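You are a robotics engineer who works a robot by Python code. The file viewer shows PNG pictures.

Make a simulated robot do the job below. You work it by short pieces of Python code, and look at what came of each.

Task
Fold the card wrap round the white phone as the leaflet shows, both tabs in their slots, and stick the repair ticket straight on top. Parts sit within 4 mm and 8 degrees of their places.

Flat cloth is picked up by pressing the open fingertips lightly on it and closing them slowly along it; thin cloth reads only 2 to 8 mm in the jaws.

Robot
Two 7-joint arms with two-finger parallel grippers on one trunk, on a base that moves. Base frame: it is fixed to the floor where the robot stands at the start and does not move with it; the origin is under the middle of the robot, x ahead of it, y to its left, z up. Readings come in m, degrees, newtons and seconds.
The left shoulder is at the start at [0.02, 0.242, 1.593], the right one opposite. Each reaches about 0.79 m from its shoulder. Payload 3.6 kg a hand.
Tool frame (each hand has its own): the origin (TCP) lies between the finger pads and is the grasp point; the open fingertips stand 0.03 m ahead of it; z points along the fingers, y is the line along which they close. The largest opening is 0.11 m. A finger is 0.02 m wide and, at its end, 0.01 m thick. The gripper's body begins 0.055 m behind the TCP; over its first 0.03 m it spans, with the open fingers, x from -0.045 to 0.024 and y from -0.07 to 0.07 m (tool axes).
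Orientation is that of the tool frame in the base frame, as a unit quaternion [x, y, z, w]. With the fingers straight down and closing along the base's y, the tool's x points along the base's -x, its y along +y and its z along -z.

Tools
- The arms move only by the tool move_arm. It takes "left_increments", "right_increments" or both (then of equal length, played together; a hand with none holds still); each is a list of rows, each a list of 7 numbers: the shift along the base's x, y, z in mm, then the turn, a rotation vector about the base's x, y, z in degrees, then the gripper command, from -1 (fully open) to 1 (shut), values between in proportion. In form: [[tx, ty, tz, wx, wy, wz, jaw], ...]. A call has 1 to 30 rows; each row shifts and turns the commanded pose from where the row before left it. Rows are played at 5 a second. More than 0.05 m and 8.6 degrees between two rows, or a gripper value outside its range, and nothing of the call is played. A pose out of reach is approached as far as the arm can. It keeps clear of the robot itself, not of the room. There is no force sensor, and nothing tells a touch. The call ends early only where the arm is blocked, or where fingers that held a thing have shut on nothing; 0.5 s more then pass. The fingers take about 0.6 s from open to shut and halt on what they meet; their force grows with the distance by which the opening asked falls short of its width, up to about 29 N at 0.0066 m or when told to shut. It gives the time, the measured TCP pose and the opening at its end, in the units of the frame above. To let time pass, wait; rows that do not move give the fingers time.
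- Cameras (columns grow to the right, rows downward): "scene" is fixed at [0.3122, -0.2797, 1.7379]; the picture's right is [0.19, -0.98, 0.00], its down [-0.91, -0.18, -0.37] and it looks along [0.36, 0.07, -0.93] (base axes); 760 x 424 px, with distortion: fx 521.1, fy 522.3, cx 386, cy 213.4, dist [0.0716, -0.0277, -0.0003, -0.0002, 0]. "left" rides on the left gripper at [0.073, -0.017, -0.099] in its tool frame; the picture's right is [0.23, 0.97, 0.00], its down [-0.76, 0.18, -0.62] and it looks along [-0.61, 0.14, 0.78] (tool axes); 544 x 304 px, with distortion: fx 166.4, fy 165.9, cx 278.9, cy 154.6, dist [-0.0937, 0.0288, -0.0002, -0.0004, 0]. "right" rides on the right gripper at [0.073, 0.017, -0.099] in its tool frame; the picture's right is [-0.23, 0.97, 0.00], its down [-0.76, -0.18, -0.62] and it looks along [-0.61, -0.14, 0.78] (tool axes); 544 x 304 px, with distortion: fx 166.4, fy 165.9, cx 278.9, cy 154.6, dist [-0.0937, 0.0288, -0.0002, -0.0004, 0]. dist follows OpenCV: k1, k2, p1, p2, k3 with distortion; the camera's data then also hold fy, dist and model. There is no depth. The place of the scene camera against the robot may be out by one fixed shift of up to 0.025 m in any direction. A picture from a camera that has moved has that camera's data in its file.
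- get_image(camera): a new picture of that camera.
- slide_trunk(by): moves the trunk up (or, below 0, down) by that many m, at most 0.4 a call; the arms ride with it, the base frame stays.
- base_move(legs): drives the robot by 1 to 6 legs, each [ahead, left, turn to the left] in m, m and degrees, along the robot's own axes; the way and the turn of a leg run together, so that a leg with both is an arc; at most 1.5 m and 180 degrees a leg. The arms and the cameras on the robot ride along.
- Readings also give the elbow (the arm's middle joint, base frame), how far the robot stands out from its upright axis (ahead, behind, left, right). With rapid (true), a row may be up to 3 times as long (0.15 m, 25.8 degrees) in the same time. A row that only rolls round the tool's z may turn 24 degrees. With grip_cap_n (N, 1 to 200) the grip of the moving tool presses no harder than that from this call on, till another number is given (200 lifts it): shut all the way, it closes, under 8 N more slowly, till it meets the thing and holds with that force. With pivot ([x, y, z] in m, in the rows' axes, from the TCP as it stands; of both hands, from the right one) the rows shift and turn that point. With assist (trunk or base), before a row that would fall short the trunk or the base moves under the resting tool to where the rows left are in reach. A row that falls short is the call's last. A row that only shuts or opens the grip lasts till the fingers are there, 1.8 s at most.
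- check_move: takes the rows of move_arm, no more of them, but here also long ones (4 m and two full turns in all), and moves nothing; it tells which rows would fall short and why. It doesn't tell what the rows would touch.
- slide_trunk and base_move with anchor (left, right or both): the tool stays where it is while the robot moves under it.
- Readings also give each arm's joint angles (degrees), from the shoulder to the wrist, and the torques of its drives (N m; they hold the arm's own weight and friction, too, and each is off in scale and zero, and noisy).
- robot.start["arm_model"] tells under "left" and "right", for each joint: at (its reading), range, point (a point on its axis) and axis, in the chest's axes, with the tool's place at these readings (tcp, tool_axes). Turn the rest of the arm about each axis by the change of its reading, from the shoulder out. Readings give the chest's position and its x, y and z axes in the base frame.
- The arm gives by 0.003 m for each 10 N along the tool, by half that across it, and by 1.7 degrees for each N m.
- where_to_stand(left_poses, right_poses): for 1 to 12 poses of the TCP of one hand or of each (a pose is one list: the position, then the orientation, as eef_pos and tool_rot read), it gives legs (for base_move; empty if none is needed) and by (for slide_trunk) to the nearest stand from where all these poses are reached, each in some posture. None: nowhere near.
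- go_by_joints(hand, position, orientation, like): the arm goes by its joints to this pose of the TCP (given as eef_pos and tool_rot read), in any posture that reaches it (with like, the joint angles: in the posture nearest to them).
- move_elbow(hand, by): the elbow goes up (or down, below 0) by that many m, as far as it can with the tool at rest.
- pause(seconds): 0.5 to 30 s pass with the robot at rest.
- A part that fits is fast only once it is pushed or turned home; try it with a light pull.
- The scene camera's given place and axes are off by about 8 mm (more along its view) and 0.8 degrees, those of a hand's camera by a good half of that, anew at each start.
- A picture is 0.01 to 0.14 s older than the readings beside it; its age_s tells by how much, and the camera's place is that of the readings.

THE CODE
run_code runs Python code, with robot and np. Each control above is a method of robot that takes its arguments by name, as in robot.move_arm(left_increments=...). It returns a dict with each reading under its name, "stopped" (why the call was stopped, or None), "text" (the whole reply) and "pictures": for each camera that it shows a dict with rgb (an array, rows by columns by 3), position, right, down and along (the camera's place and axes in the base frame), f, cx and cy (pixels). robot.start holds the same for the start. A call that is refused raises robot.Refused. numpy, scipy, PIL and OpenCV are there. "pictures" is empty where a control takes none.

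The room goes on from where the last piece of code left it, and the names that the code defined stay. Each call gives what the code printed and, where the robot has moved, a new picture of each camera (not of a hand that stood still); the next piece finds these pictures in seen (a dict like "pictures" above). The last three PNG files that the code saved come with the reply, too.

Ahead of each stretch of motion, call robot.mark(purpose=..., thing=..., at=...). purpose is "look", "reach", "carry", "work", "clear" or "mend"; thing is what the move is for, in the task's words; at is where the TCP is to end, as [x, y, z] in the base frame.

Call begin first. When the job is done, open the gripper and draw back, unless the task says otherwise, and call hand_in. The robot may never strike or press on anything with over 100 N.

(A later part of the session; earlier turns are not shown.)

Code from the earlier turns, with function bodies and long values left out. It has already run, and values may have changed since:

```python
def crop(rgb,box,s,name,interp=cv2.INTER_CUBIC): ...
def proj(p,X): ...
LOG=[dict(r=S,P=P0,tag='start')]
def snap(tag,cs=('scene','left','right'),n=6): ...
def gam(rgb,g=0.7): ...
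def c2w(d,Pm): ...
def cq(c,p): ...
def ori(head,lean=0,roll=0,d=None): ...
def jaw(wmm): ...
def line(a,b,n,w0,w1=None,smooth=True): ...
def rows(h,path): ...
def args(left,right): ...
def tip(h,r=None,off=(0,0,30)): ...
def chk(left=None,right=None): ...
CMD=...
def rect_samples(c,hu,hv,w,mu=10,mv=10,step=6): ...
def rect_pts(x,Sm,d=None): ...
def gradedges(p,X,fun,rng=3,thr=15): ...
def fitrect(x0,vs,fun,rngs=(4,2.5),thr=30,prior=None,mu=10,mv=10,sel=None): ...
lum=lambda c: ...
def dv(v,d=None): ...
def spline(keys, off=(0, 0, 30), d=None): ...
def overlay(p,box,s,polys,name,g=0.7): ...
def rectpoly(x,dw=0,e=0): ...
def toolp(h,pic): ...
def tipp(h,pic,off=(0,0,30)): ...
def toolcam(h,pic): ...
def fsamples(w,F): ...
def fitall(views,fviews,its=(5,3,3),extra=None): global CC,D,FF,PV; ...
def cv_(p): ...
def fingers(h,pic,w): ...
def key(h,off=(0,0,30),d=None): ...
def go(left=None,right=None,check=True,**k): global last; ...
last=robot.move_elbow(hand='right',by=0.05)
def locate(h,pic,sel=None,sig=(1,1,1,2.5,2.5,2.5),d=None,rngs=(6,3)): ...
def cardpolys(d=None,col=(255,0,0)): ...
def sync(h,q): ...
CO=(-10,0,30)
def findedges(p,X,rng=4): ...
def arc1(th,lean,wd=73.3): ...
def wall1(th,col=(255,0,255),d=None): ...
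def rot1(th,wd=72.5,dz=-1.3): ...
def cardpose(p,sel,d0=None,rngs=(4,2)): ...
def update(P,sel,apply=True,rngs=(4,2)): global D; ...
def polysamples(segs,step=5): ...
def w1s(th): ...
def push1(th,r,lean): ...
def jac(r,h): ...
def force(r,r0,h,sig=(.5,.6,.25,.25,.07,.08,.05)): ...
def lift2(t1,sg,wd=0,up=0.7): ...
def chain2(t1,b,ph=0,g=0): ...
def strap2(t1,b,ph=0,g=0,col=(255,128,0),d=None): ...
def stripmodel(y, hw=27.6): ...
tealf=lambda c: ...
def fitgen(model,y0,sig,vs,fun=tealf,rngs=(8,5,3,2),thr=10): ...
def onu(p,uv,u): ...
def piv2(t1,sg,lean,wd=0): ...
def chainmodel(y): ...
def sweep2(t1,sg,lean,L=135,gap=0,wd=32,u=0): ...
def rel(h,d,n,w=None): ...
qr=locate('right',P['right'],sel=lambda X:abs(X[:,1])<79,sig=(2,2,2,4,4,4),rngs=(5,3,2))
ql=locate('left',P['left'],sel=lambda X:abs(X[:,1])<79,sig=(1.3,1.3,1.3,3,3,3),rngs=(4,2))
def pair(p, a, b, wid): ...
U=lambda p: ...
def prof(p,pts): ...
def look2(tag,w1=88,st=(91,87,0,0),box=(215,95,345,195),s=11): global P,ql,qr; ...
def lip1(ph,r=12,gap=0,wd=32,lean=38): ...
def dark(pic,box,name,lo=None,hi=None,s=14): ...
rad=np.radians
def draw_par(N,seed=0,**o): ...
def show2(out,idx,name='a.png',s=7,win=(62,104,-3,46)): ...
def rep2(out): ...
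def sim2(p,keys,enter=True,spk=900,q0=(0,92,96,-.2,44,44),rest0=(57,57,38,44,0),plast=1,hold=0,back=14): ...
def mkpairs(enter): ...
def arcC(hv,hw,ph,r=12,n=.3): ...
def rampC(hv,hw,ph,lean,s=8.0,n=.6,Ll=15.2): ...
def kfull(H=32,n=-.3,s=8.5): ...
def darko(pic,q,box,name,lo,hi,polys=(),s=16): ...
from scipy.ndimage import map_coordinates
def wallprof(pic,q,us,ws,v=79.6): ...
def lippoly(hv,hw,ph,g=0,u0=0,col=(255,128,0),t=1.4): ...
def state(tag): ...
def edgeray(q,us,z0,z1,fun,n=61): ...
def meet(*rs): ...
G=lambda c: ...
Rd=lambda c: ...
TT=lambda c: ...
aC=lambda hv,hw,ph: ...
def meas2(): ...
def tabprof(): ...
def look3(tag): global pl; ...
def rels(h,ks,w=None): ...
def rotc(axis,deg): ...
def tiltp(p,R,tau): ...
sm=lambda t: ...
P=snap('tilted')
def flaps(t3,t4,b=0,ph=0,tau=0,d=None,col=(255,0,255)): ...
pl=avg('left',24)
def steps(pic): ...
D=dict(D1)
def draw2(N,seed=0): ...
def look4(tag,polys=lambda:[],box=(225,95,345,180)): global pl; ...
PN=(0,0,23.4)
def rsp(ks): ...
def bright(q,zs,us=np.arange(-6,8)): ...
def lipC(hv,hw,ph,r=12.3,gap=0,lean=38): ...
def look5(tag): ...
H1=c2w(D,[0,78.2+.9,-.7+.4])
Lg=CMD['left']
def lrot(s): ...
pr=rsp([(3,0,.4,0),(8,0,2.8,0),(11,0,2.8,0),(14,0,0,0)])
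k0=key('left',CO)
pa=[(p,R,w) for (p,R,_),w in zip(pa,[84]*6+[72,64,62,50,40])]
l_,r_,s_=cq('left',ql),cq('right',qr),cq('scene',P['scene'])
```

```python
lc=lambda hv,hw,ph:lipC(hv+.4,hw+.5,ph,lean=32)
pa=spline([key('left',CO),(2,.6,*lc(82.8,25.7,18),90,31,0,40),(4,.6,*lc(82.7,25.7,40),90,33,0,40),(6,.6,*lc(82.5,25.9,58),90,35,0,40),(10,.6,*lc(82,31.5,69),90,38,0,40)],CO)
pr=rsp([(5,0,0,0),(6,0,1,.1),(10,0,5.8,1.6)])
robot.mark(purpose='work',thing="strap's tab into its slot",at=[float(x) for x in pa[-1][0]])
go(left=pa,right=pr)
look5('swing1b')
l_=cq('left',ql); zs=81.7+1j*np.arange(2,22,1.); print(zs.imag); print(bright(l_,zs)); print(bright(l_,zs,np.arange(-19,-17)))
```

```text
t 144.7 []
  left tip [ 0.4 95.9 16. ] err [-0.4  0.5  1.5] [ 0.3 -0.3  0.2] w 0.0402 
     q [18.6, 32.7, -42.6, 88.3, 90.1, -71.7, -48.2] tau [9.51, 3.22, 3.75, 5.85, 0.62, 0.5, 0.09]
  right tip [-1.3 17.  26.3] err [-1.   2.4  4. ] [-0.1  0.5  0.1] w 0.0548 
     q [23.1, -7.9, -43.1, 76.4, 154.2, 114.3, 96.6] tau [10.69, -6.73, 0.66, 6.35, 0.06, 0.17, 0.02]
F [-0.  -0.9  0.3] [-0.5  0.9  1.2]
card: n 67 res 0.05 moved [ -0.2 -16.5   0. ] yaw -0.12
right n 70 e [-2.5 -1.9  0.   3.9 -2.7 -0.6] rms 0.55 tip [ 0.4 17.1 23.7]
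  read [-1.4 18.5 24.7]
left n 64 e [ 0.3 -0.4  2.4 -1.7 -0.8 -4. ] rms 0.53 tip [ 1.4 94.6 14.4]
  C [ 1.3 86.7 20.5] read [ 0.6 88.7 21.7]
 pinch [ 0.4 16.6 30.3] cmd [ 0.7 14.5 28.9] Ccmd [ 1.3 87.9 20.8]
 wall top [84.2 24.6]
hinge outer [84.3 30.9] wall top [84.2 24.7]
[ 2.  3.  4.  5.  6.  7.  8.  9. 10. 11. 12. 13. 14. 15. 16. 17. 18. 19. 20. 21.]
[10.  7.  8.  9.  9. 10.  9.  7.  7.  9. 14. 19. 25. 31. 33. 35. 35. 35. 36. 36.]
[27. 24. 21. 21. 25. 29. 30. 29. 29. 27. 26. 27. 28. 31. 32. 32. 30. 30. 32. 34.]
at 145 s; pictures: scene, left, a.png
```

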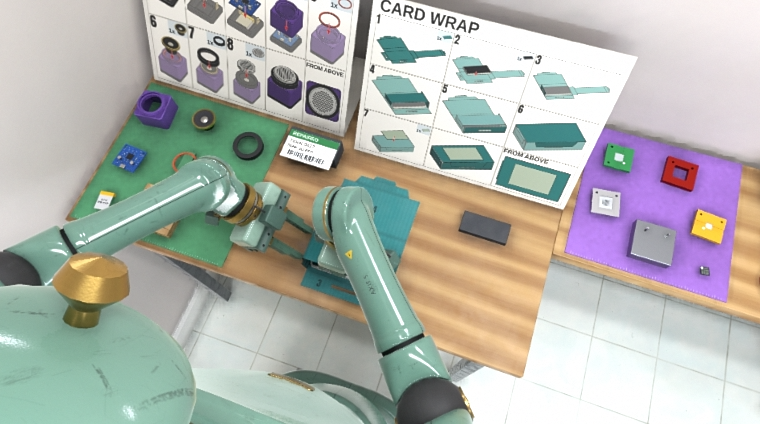

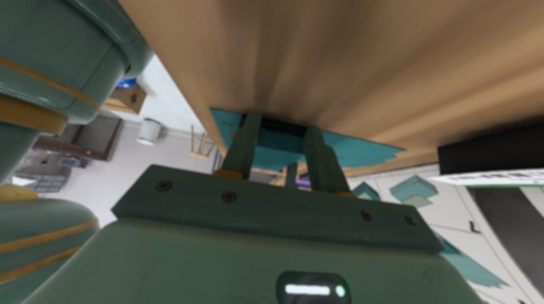

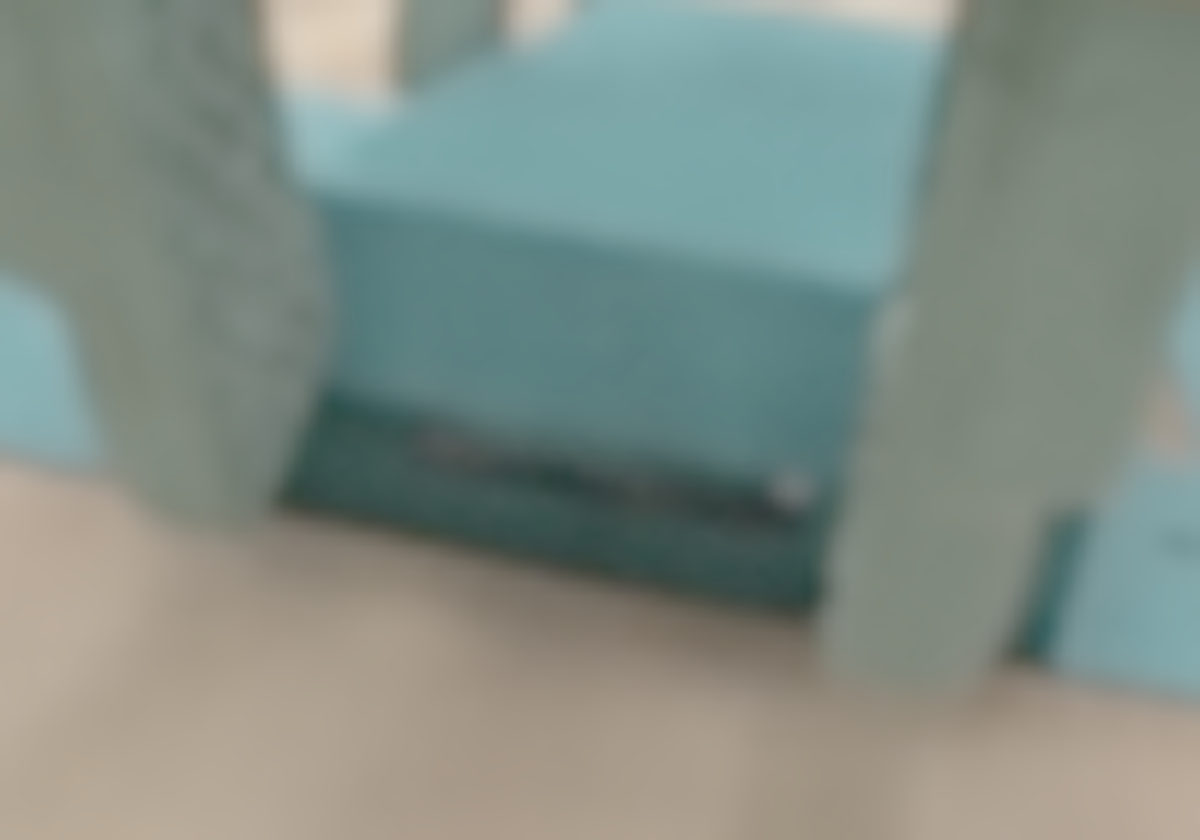

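```python
pa=spline([key('left',CO),(3,1,*lc(83,30.2,89),90,38,0,40),(6,1,*lc(82.3,27.6,97),90,38,0,40),(9,1,78.8,15.3,90,38,0,40)],CO)
pr=rsp([(3,-.2,-.3,0),(6,-.7,-2.6,-.8),(9,-1.3,-6.2,-1.4)])
robot.mark(purpose='work',thing="strap's tab into its slot",at=[float(x) for x in pa[-1][0]])
go(left=pa,right=pr)
look5('swing2')
l_=cq('left',ql); zs=80+1j*np.arange(0,22,1.); print(zs.imag); print(bright(l_,zs)); dark(pl,(235,105,330,165),'b.png',s=12)
```

```text
t 147.2 []
  left tip [-0.7 89.5  8.1] err [-1.9  2.6 -0.9] [ 0.4 -0.5  0.3] w 0.0402 
     q [18.6, 31.3, -43.2, 87.0, 88.5, -71.0, -48.3] tau [9.45, -0.56, 2.92, 7.47, 1.27, 1.08, 0.1]
  right tip [ 1.4 15.7 22.2] err [0.8 2.2 6.1] [-0.2  0.1  0.1] w 0.0548 
     q [23.5, -8.2, -43.5, 75.2, 153.0, 114.2, 96.8] tau [9.48, -6.39, 0.61, 4.53, 0.13, -0.29, -0.04]
F [ 0.6 -6.8 -0.4] [ 1.7  3.8 -6.9]
card: n 65 res 0.05 moved [  1.4 -19.    0. ] yaw 0.04
right n 70 e [-0.8 -1.   0.6  1.1 -8.   0.4] rms 0.55 tip [-0.1 17.5 20.7]
  read [ 0.4 17.6 21.7]
left n 61 e [ 0.8 -0.7  1.3 -1.4 -1.1  1.9] rms 0.5 tip [-1.2 90.   6.6]
  C [-1.3 82.  12.7] read [-2.2 82.9 14. ]
 pinch [-0.  17.1 27.3] cmd [-0.9 15.6 22.7] Ccmd [-0.4 81.3 15.3]
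 wall top [81.2 25.5]
hinge outer [84.9 26.2] wall top [81.2 25.5]
[ 0.  1.  2.  3.  4.  5.  6.  7.  8.  9. 10. 11. 12. 13. 14. 15. 16. 17. 18. 19. 20. 21.]
[22. 11.  6.  6.  6.  7.  7.  7.  7.  7. 10. 12. 14. 15. 16. 16. 17. 17. 17. 18. 18. 18.]
5.049999952316284 19.049999952316284
at 147 s; pictures: scene, right, left, a.png, b.png
```

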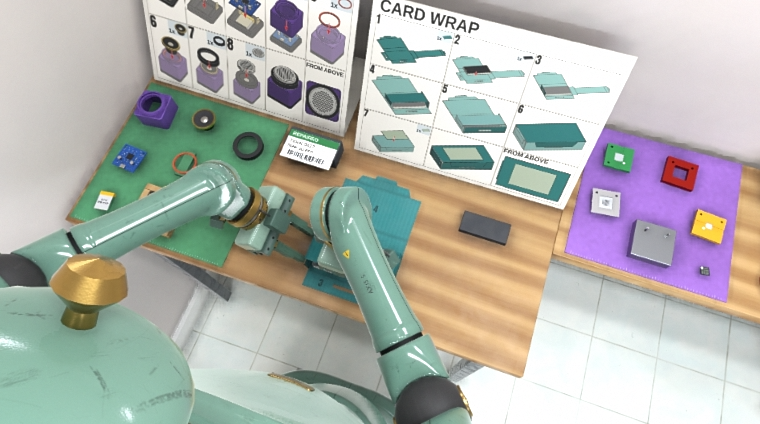

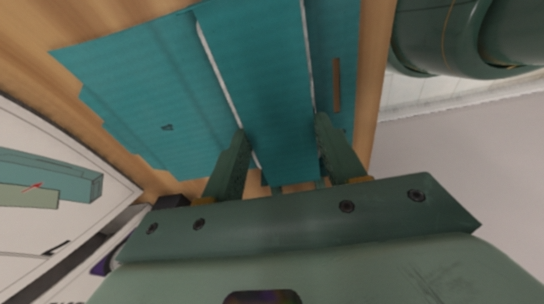

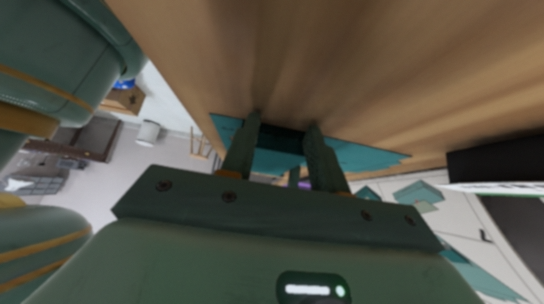

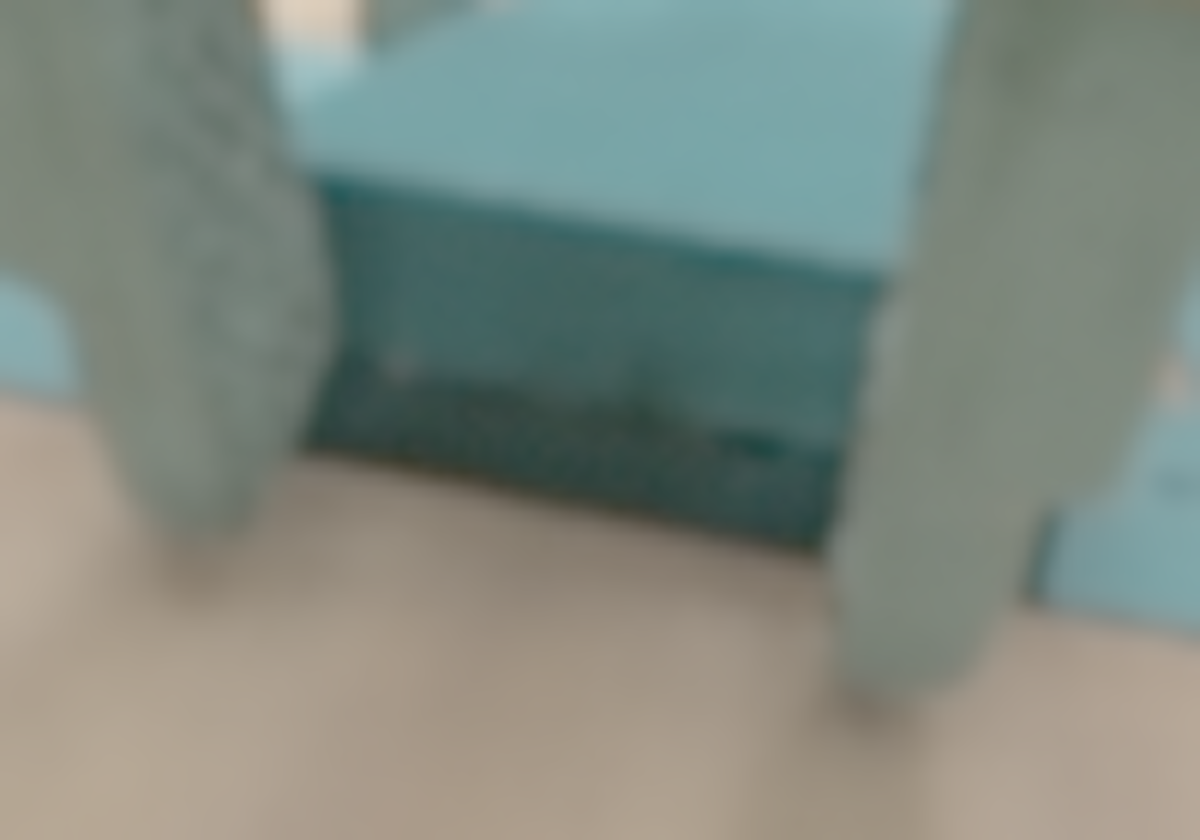

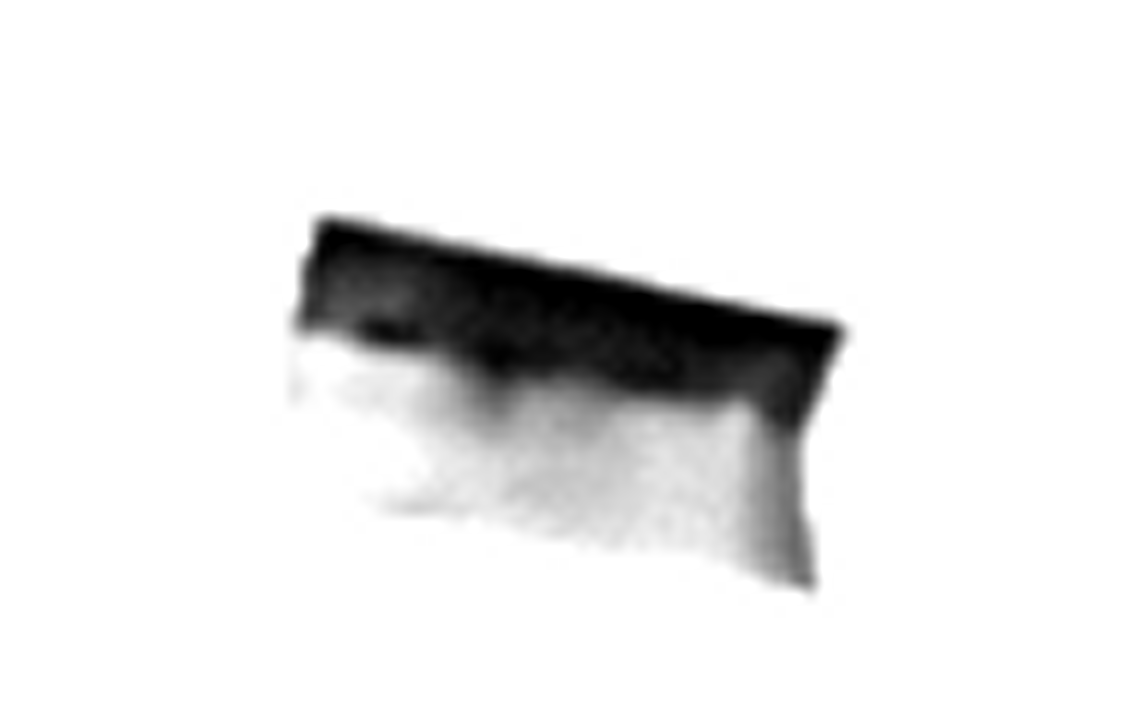

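```python
pa=rels('left',[(2,0.4,-.2,.3),(7,.6,-3.8,1.3)]); pr=rels('right',[(2,0,-.3,-2.4),(7,0.3,-2.4,-3.0)])
robot.mark(purpose='work',thing="press the strap's tab home in its slot",at=[float(x) for x in pa[-1][0]])
go(left=pa,right=pr)
look5('home1')
l_=cq('left',ql); print(bright(l_,zs)); dark(pl,(235,105,330,165),'b.png',s=12)
```

```text
t 149.1 []
  left tip [-0.8 89.3  9.6] err [-1.2  3.8 -0.7] [ 0.5 -0.2  0.3] w 0.0402 
     q [19.0, 31.0, -43.4, 86.9, 88.6, -71.3, -47.8] tau [10.2, -1.79, 2.88, 7.55, 1.52, 1.35, 0.04]
  right tip [-0.1 17.2 22.6] err [0.5 3.6 9.5] [-0.2  0.1  0.1] w 0.0548 
     q [23.4, -8.0, -43.3, 75.5, 153.0, 114.3, 96.5] tau [6.83, -4.7, 0.19, 3.5, 0.19, -0.17, -0.01]
F [ 1.2 -8.7 -0.6] [  1.    3.8 -11.2]
card: n 65 res 0.05 moved [  2.1 -20.9   0. ] yaw 0.03
right n 70 e [-0.7 -0.7  1.9  1.8 -7.4 -0.5] rms 0.55 tip [-0.  17.5 20.7]
  read [ 0.1 16.4 22.4]
left n 63 e [ 0.9 -0.2  1.7 -0.1 -1.6  2.1] rms 0.49 tip [-1.4 89.2  7.8]
  C [-1.3 81.3 13.9] read [-2.6 82.6 14.7]
 pinch [-0.  17.1 27.3] cmd [-1.2 15.2 19.7] Ccmd [-0.4 79.4 16.6]
 wall top [81.7 25.2]
hinge outer [84.9 26.2] wall top [81.6 25.3]
[22. 12.  6.  6.  7.  8.  9.  9.  8.  5.  4.  7. 10. 11. 12. 12. 13. 14. 14. 14. 14. 14.]
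5.299999952316284 19.299999952316284
at 149 s; pictures: scene, a.png, b.png
```

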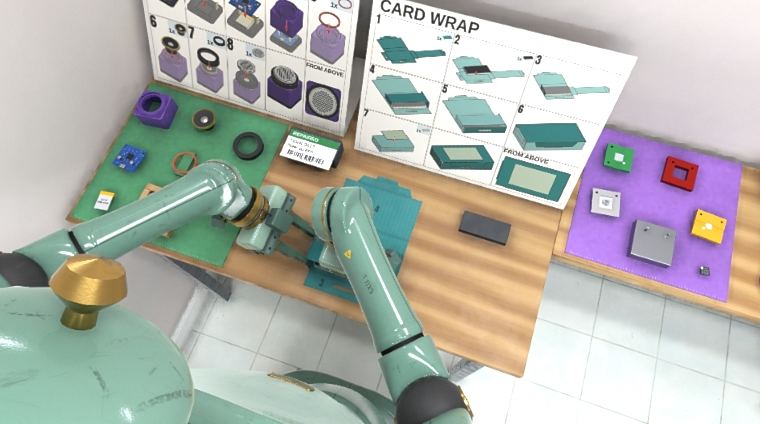

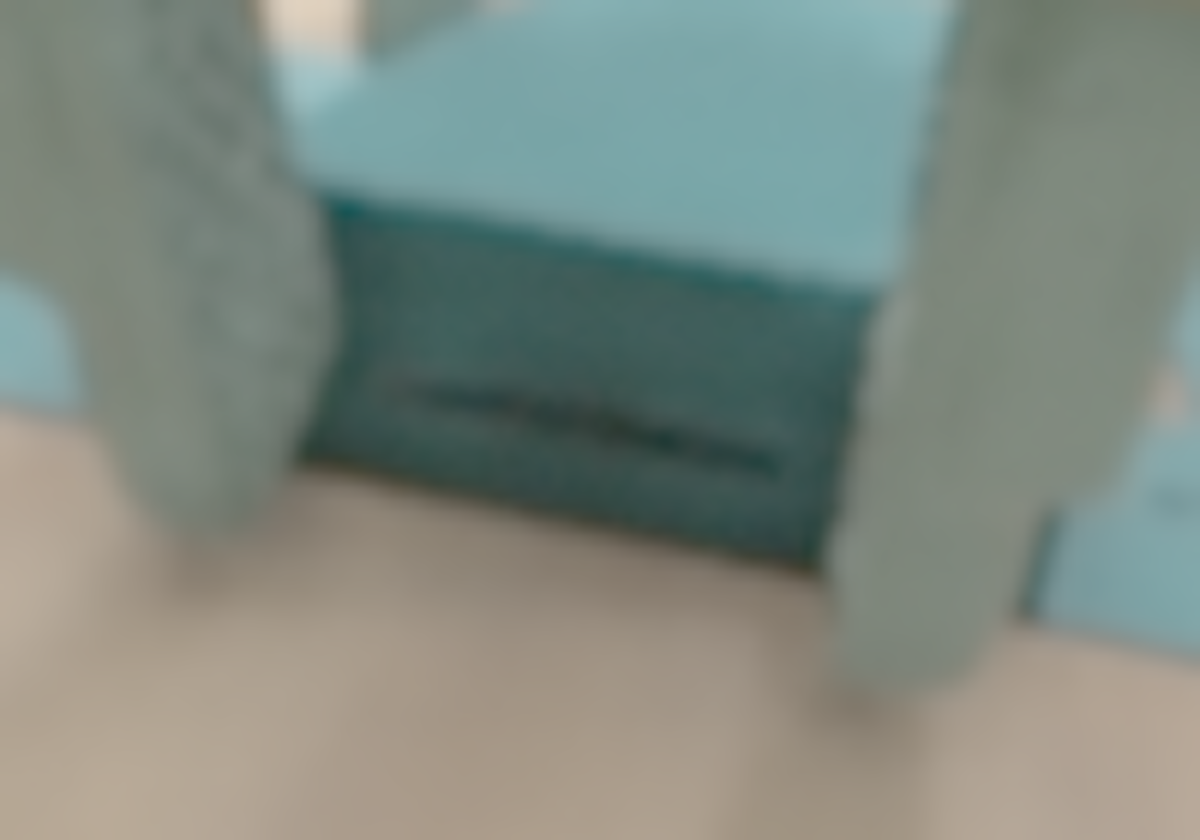

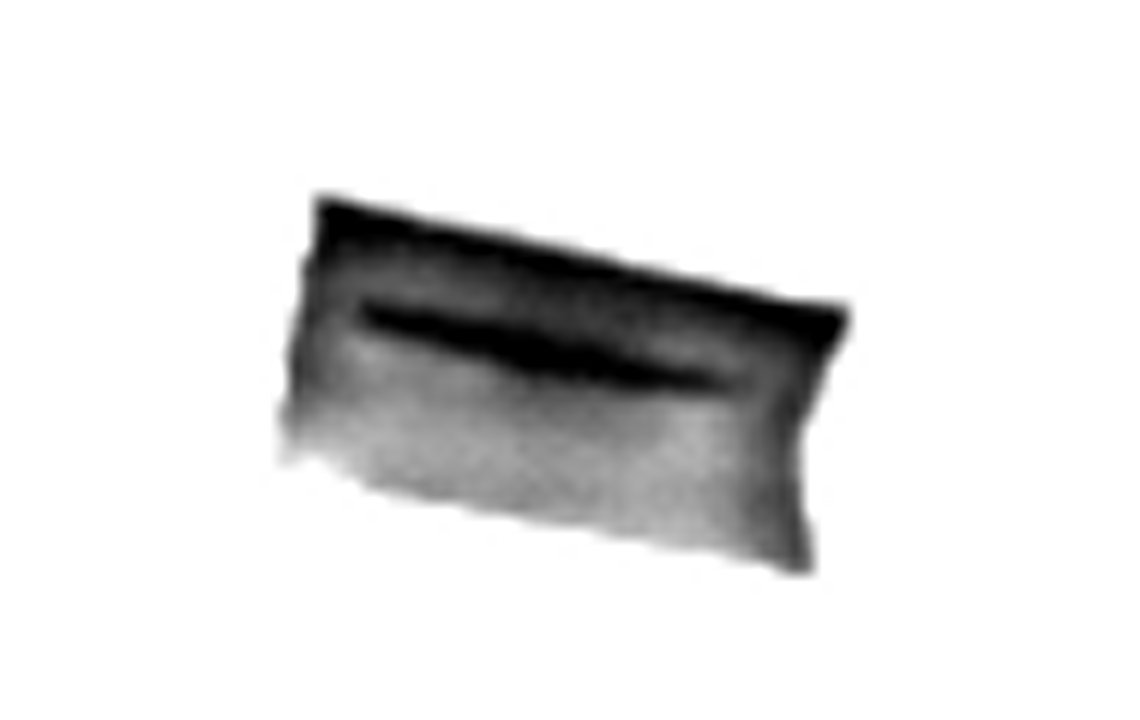

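```python
pa=rels('left',[(3,0,6.5,-.5),(7,0,7,-.6)]); pr=rels('right',[(2,0,-.2,-2.2),(7,0.4,-5,-2.2)])
robot.mark(purpose='work',thing="square the card wrap",at=[float(x) for x in pr[-1][0]])
go(left=pa,right=pr)
look5('square1')
crop(gam(P['right']['rgb'],.55),(60,0,400,210),3,'b.png')
```

```text
t 150.8 []
  left tip [-1.8 95.9 10.3] err [-1.5  1.7  0.4] [-0.1 -0.1  0.3] w 0.0402 
     q [18.8, 31.6, -43.0, 86.8, 89.8, -71.2, -48.9] tau [9.2, 3.23, 3.78, 5.43, 0.43, 0.39, 0.04]
  right tip [-1.  16.3 22.4] err [-0.2  5.7 11.5] [ 0.1 -0.   0.1] w 0.0548 
     q [23.0, -7.7, -42.9, 76.1, 153.1, 114.2, 96.1] tau [3.51, 2.21, 0.54, 0.13, -0.94, 0.54, -0.12]
F [ 0.2 -0.5 -0.6] [ -1.8  -5.6 -16.3]
card: n 65 res 0.07 moved [  1.8 -23.6   0. ] yaw 0.03
right n 70 e [-1.2 -1.7 -0.1  0.5 -8.   0.2] rms 0.56 tip [-0.  18.2 20.6]
  read [ 0.3 19.5 21.7]
left n 61 e [ 0.2  0.1  1.5 -0.9 -1.   0.4] rms 0.47 tip [-1.  96.1  8.9]
  C [-1.  88.3 15. ] read [-1.6 89.7 15.5]
 pinch [ 0.  17.8 27.2] cmd [-0.5 12.9 17.5] Ccmd [-0.1 89.1 16. ]
 wall top [83.1 24.3]
hinge outer [85.7 25.9] wall top [83.  24.5]
at 151 s; pictures: scene, left, a.png, b.png
```

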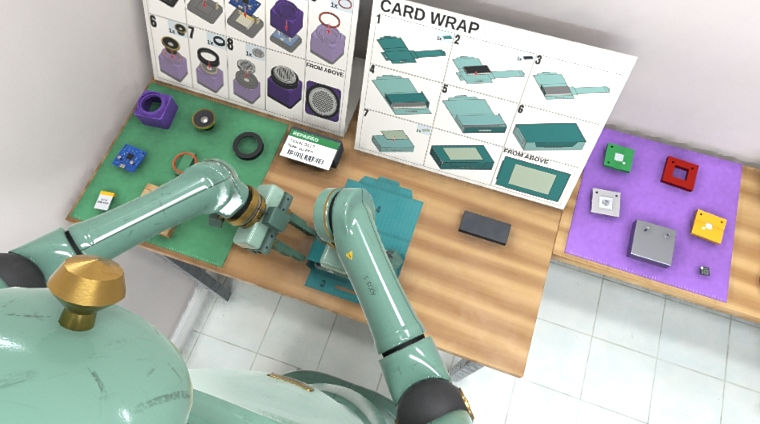

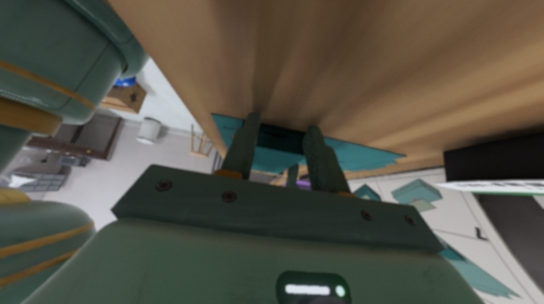

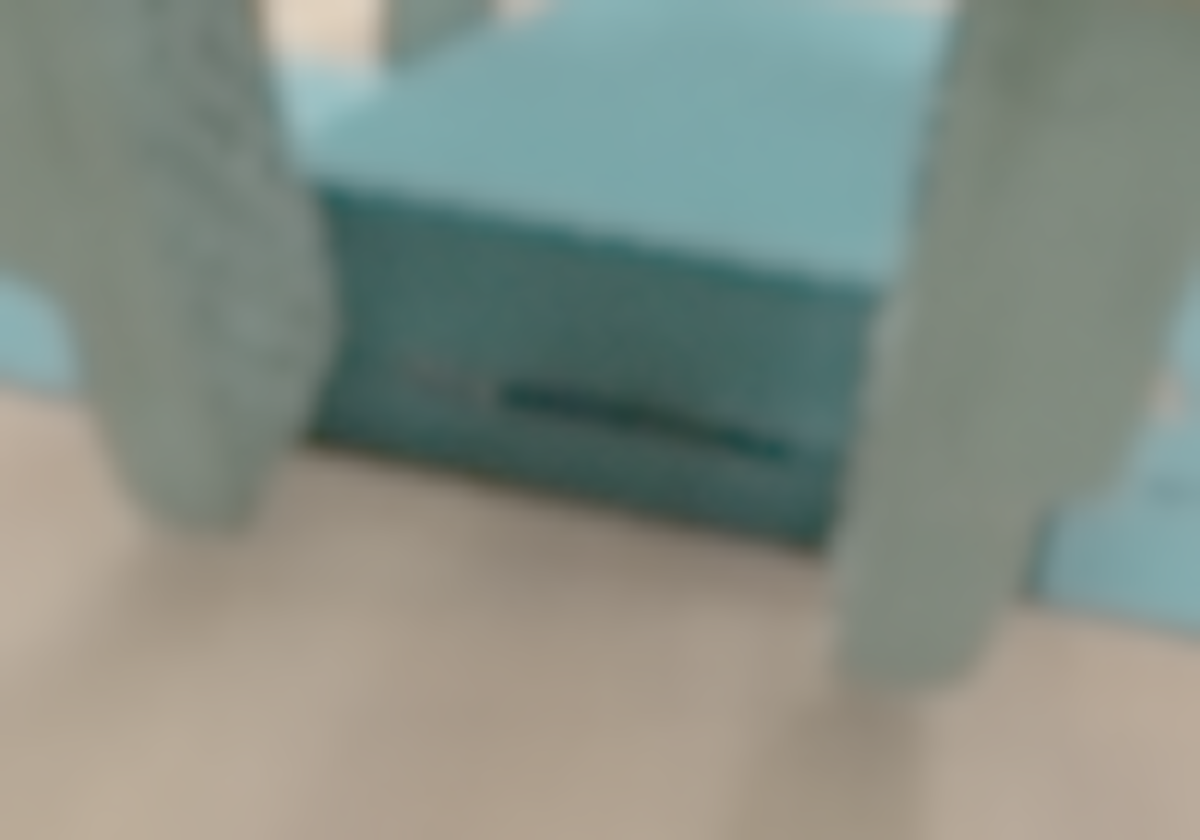

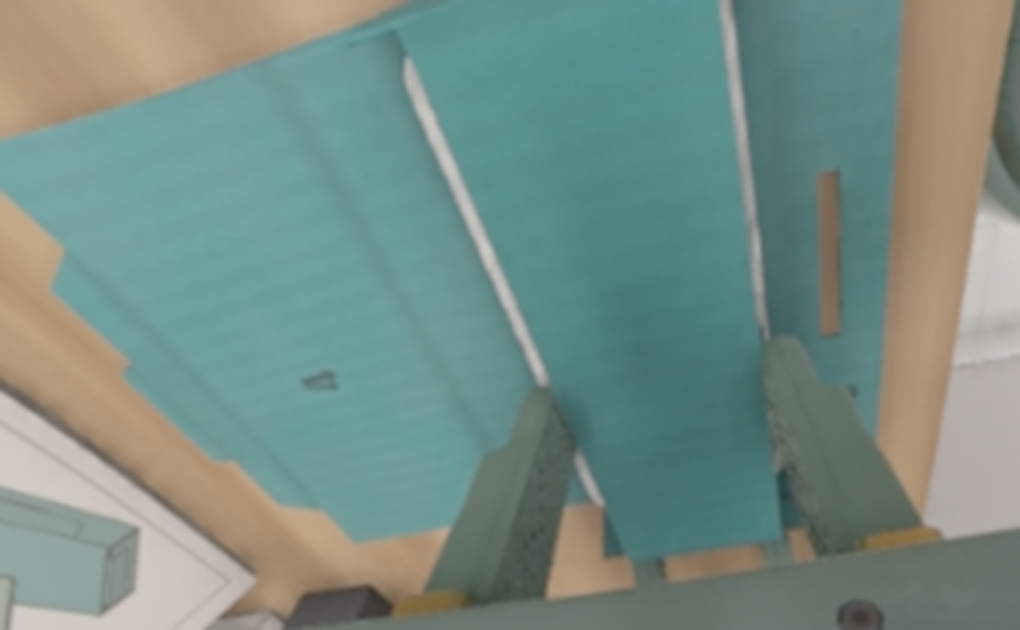

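```python
import inspect
names=[k for k,v in globals().items() if inspect.isfunction(v)]
P=snap('resume2')
crop(gam(P['scene']['rgb'],.8),(0,0,760,424),2,'a.png')
crop(gam(P['left']['rgb'][::-1,::-1],.55),(0,0,544,304),3,'b.png')
crop(gam(P['right']['rgb'],.6),(0,0,544,304),3,'c.png')
print([l['tag'] for l in LOG][-12:])
print(last['text'])
```

```text
['hook', 'swing1', 'mend1', 'mend2', 'mend3', 'mend4', 'swing0', 'swing1b', 'swing2', 'home1', 'square1', 'resume2']
t: 150.8
left_eef_pos: [0.5823, -0.0546, 0.8342]
left_tool_rot: [0.71, 0.624, -0.244, 0.216]
left_grip_width: 0.0402
left_joint angles: [18.8, 31.6, -43.0, 86.8, 89.8, -71.2, -48.9]
left_joint torques: [9.2, 3.23, 3.78, 5.43, 0.43, 0.39, 0.04]
left_elbow: [0.3808, 0.2353, 1.0621]
right_eef_pos: [0.5701, -0.1539, 0.8526]
right_tool_rot: [-0.658, 0.752, 0.021, 0.024]
right_grip_width: 0.0548
right_joint angles: [23.0, -7.7, -42.9, 76.1, 153.1, 114.2, 96.1]
right_joint torques: [3.51, 2.21, 0.54, 0.13, -0.94, 0.54, -0.12]
right_elbow: [0.3296, -0.3356, 1.0431]
left joints allow a turn about the tool's z of: [120.0, -220.0]
right joints allow a turn about the tool's z of: [0.0, -270.0]
trunk travel left (down, up): [-0.437, 0.326]
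robot x, y, heading: [0.1964, -0.1313, -7.6]
stands out: [0.433, 0.324, 0.468, 0.301]
chest position: [0.2123, -0.1358, 1.3231]
chest axes: [[0.9898, -0.1326, -0.0528], [0.1327, 0.9912, -0.0007], [0.0524, -0.0063, 0.9986]]
at 151 s; pictures: a.png, b.png, c.png
```

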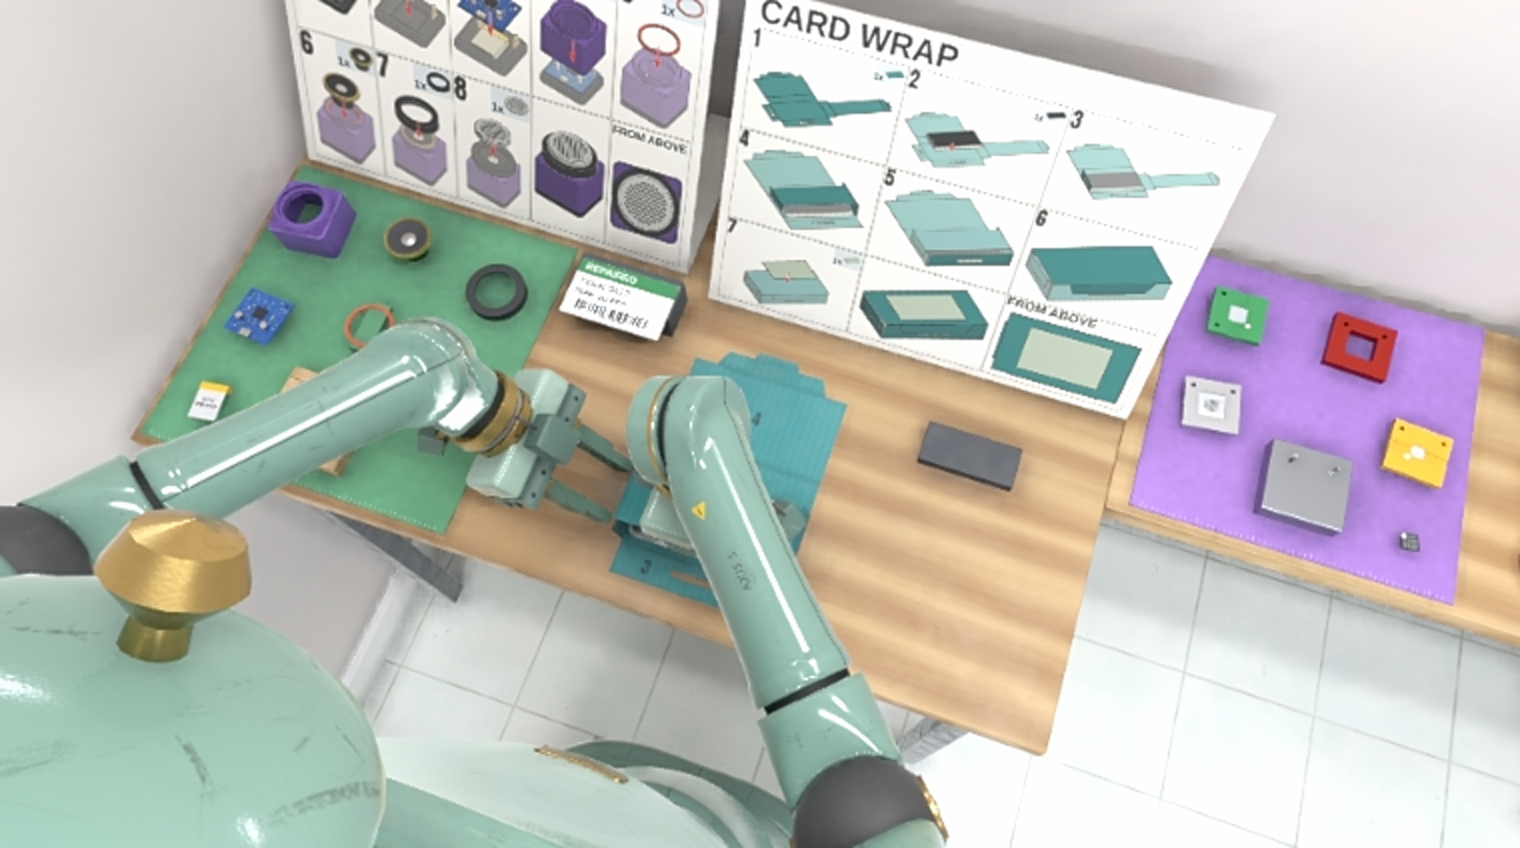

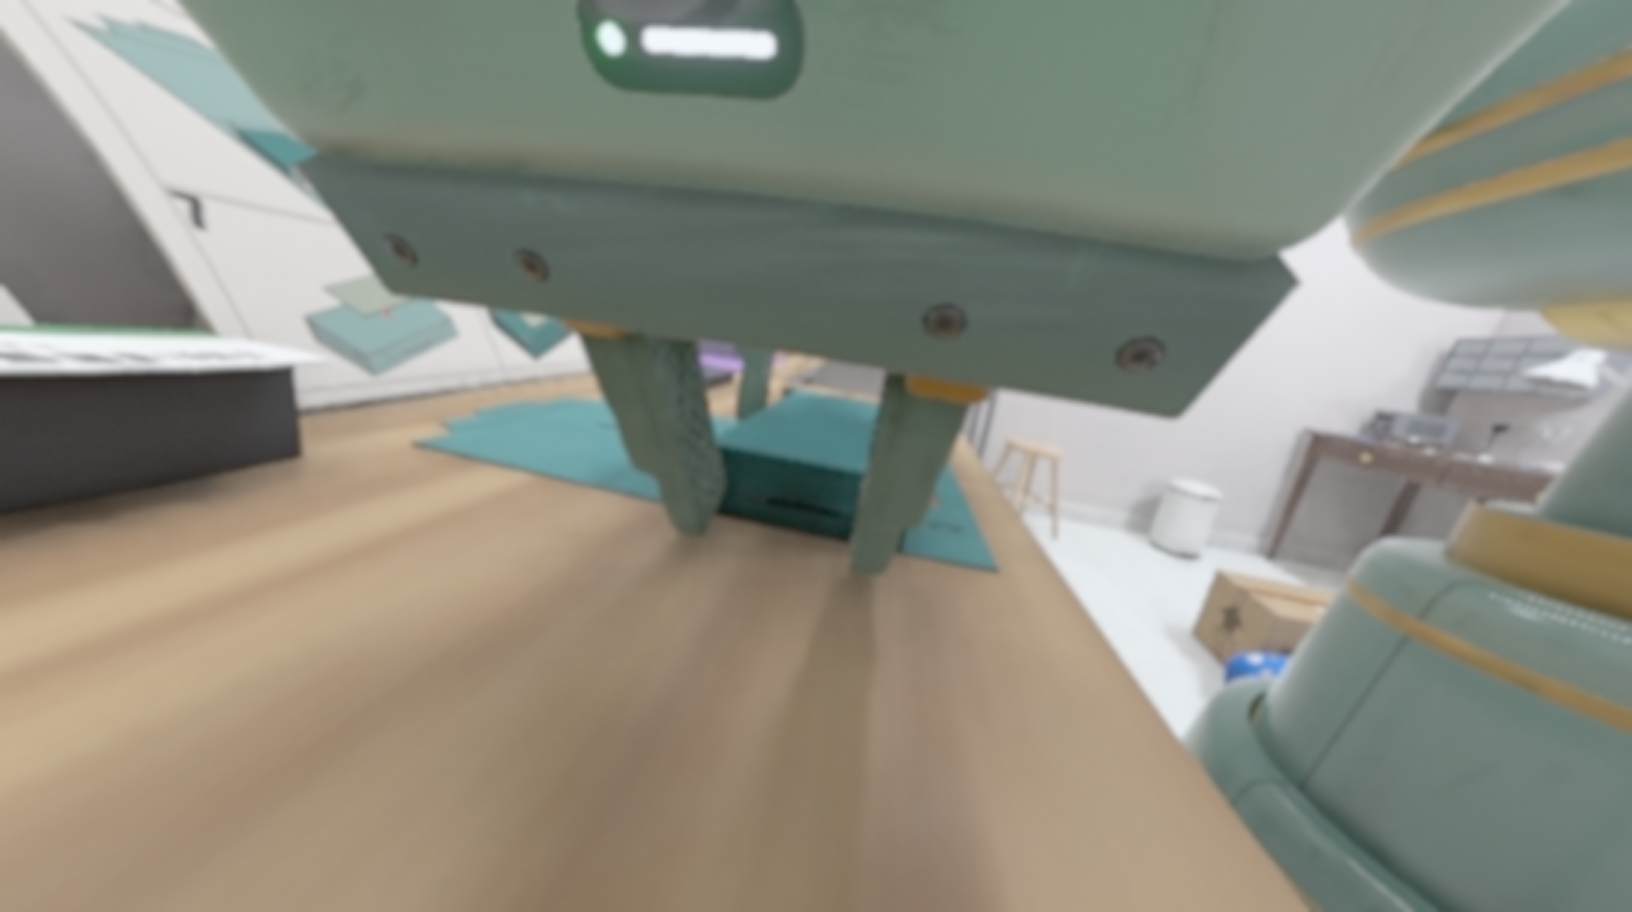

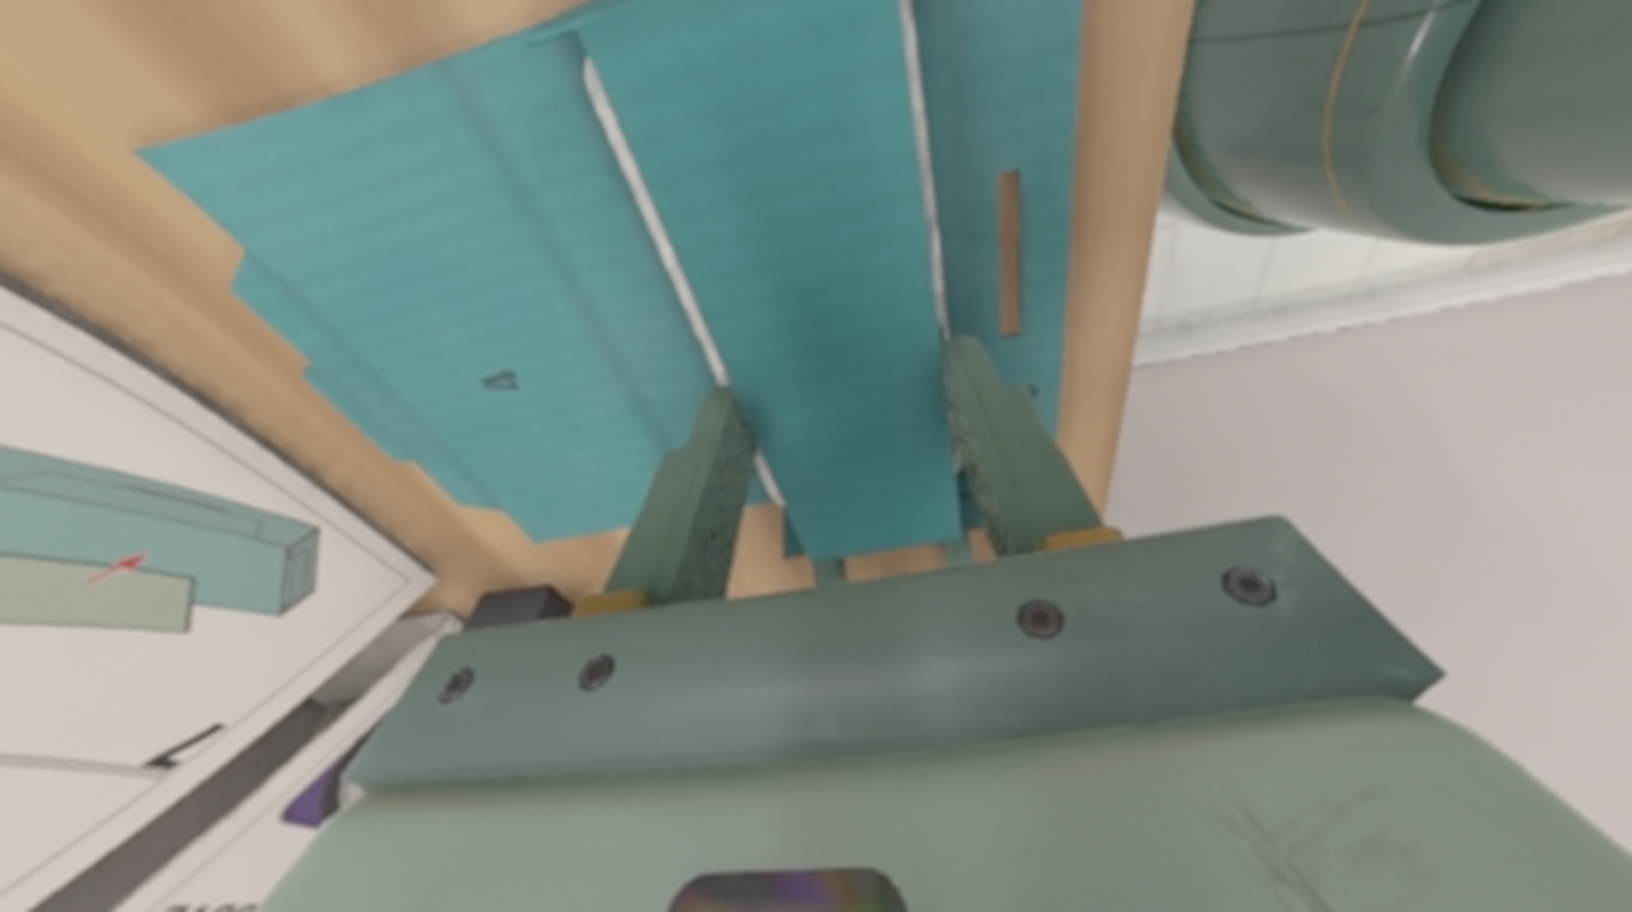

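```python
look5('resume2b')
def phoneout(cu,cv,yaw=0,hu=35.4,hv=72.5,w=10,r=9,col=(255,0,0)):
    pts=[]
    for su,sv,a0 in((1,1,0),(-1,1,90),(-1,-1,180),(1,-1,270)):
        for a in np.radians(a0+np.linspace(0,90,5)): pts.append([su*(hu-r)+r*np.cos(a),sv*(hv-r)+r*np.sin(a)])
    pts=np.array(pts+pts[:1]); z=(pts[:,0]+1j*pts[:,1])*np.exp(1j*rad(yaw))+cu+1j*cv
    return [(c2w(D,np.c_[z.real,z.imag,np.full(len(z),w)]),col)]
q=cq('right',qr)
overlay(q,(170,0,340,200),6,phoneout(1.2,.1),'a.png',.8)
overlay(q,(170,0,340,200),6,[],'b.png',.8)
```

```text
F [ 0.2 -0.5 -0.6] [ -1.8  -5.6 -16.3]
card: n 65 res 0.06 moved [  1.8 -23.6   0. ] yaw 0.03
right n 70 e [-1.2 -1.7 -0.1  0.5 -8.1  0.2] rms 0.56 tip [-0.  18.2 20.6]
  read [ 0.3 19.5 21.7]
left n 61 e [ 0.3  0.2  1.5 -0.9 -0.9  0.4] rms 0.47 tip [-1.  96.1  8.9]
  C [-1.  88.3 15. ] read [-1.6 89.7 15.5]
 pinch [ 0.  17.8 27.2] cmd [-0.5 12.9 17.5] Ccmd [-0.1 89.1 16. ]
 wall top [83.1 24.4]
hinge outer [85.7 26. ] wall top [82.9 24.5]
at 151 s; pictures: a.png, b.png
```

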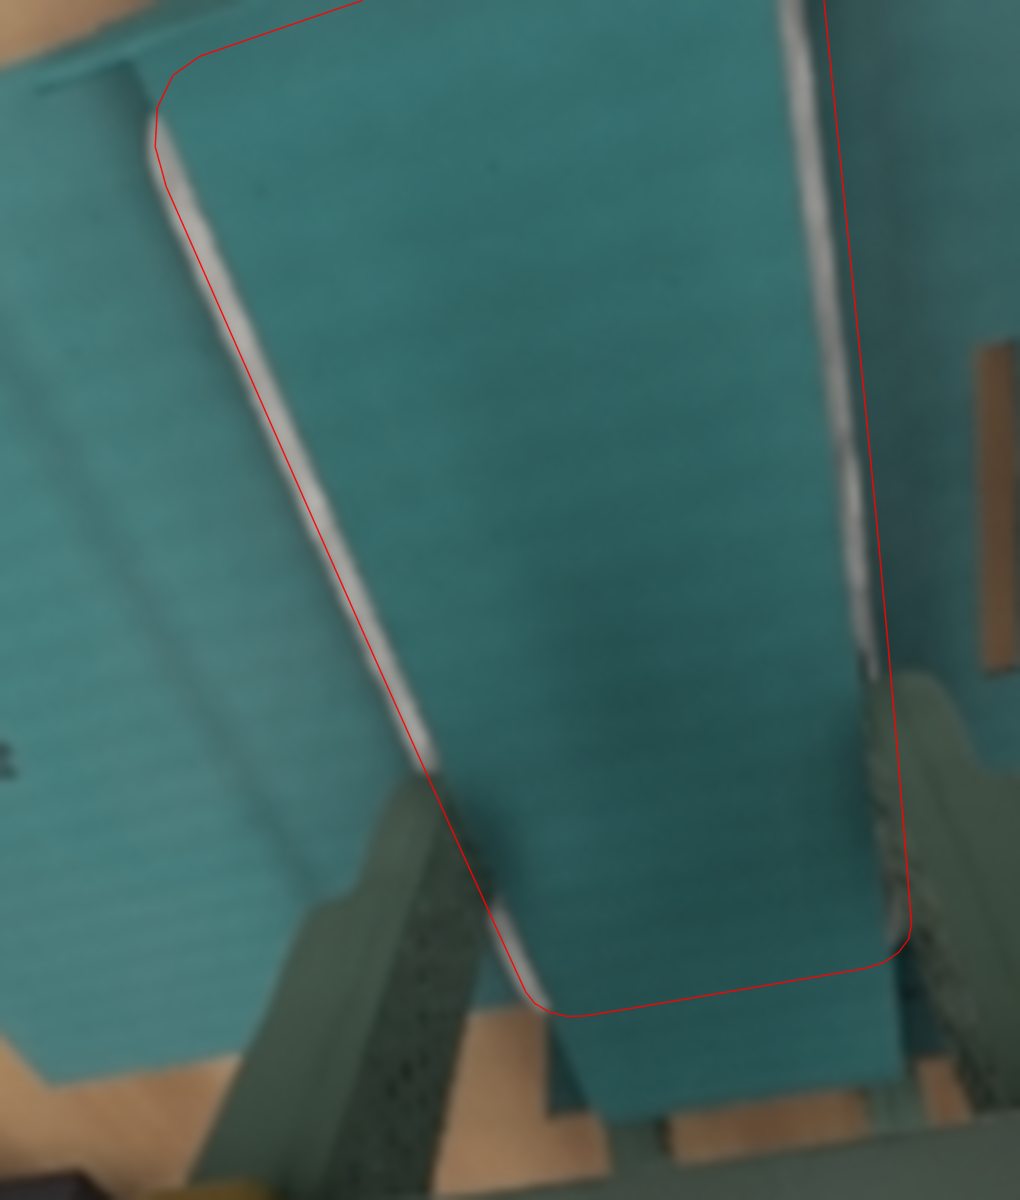

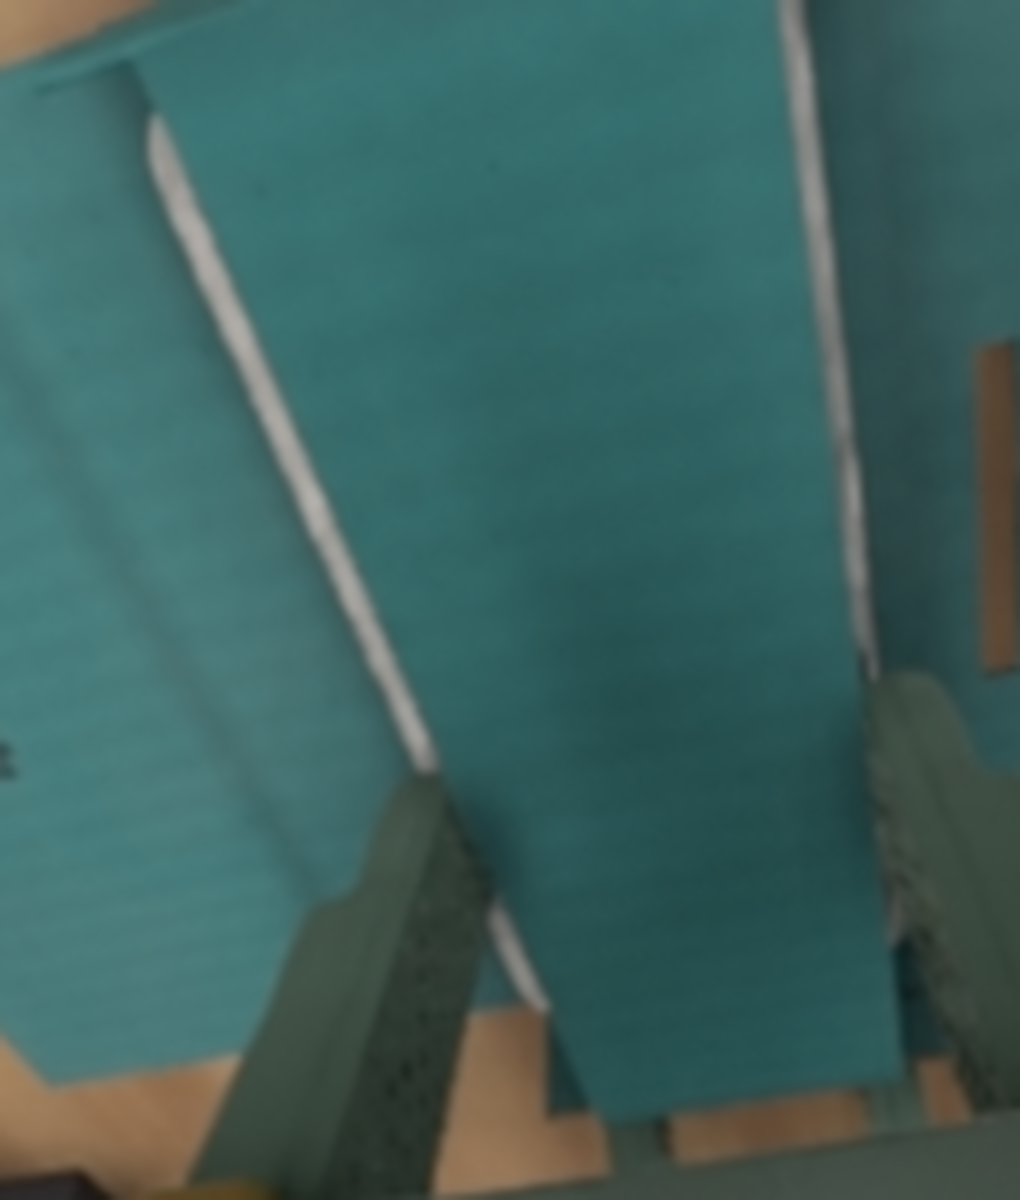

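```python
q=cq('right',qr)
def uprof(q,vs,us,w,fun=lambda c:c[...,0]):
    X=c2w(D,np.array([[[u,v,w] for v in vs] for u in us])); uv=proj(q,X)
    col=np.stack([map_coordinates(q['rgb'][...,c].astype(float),[uv[...,1],uv[...,0]],order=3).mean(1) for c in range(3)],1); return fun(col)
for w in (8,10):
  for v0 in (-55,-35,-15,5):
    out=[]
    for sgn in (1,-1):
        us=sgn*np.arange(28,42,.1); f_=uprof(q,np.arange(v0-4,v0+5),us,w); k=f_.argmax(); g=np.gradient(f_); j=k+g[k:].argmin(); out.append(us[j].round(1))
    print(w,v0,out,'centre',np.mean(out).round(2),'width',(out[0]-out[1]).round(1))
# hinge lines
for sgn in (1,-1):
    us=sgn*np.arange(37,46,.5); print(np.c_[us,uprof(q,np.arange(-40,-10),us,0,lambda c:c[...,1])].round(1).tolist())
print(CO,PN)
```

```text
8 -55 [np.float64(38.3), np.float64(-32.4)] centre 2.95 width 70.7
8 -35 [np.float64(38.2), np.float64(-32.5)] centre 2.85 width 70.7
8 -15 [np.float64(38.2), np.float64(-32.7)] centre 2.75 width 70.9
8 5 [np.float64(38.1), np.float64(-32.5)] centre 2.8 width 70.6
10 -55 [np.float64(37.5), np.float64(-32.2)] centre 2.65 width 69.7
10 -35 [np.float64(37.4), np.float64(-32.3)] centre 2.55 width 69.7
10 -15 [np.float64(37.4), np.float64(-32.5)] centre 2.45 width 69.9
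10 5 [np.float64(37.3), np.float64(-32.3)] centre 2.5 width 69.6
[[37.0, 87.8], [37.5, 98.5], [38.0, 115.8], [38.5, 133.1], [39.0, 144.4], [39.5, 148.7], [40.0, 147.8], [40.5, 141.5], [41.0, 127.7], [41.5, 107.6], [42.0, 88.3], [42.5, 77.2], [43.0, 75.3], [43.5, 77.9], [44.0, 80.7], [44.5, 83.0], [45.0, 84.9], [45.5, 86.7]]
[[-37.0, 57.1], [-37.5, 57.3], [-38.0, 57.4], [-38.5, 57.3], [-39.0, 57.1], [-39.5, 56.9], [-40.0, 56.6], [-40.5, 56.4], [-41.0, 56.5], [-41.5, 56.9], [-42.0, 57.5], [-42.5, 58.1], [-43.0, 58.8], [-43.5, 59.5], [-44.0, 60.1], [-44.5, 61.0], [-45.0, 61.8], [-45.5, 62.7]]
(-10, 0, 30) (0, 0, 23.4)
at 151 s; pictures: none, as the robot has not moved
```

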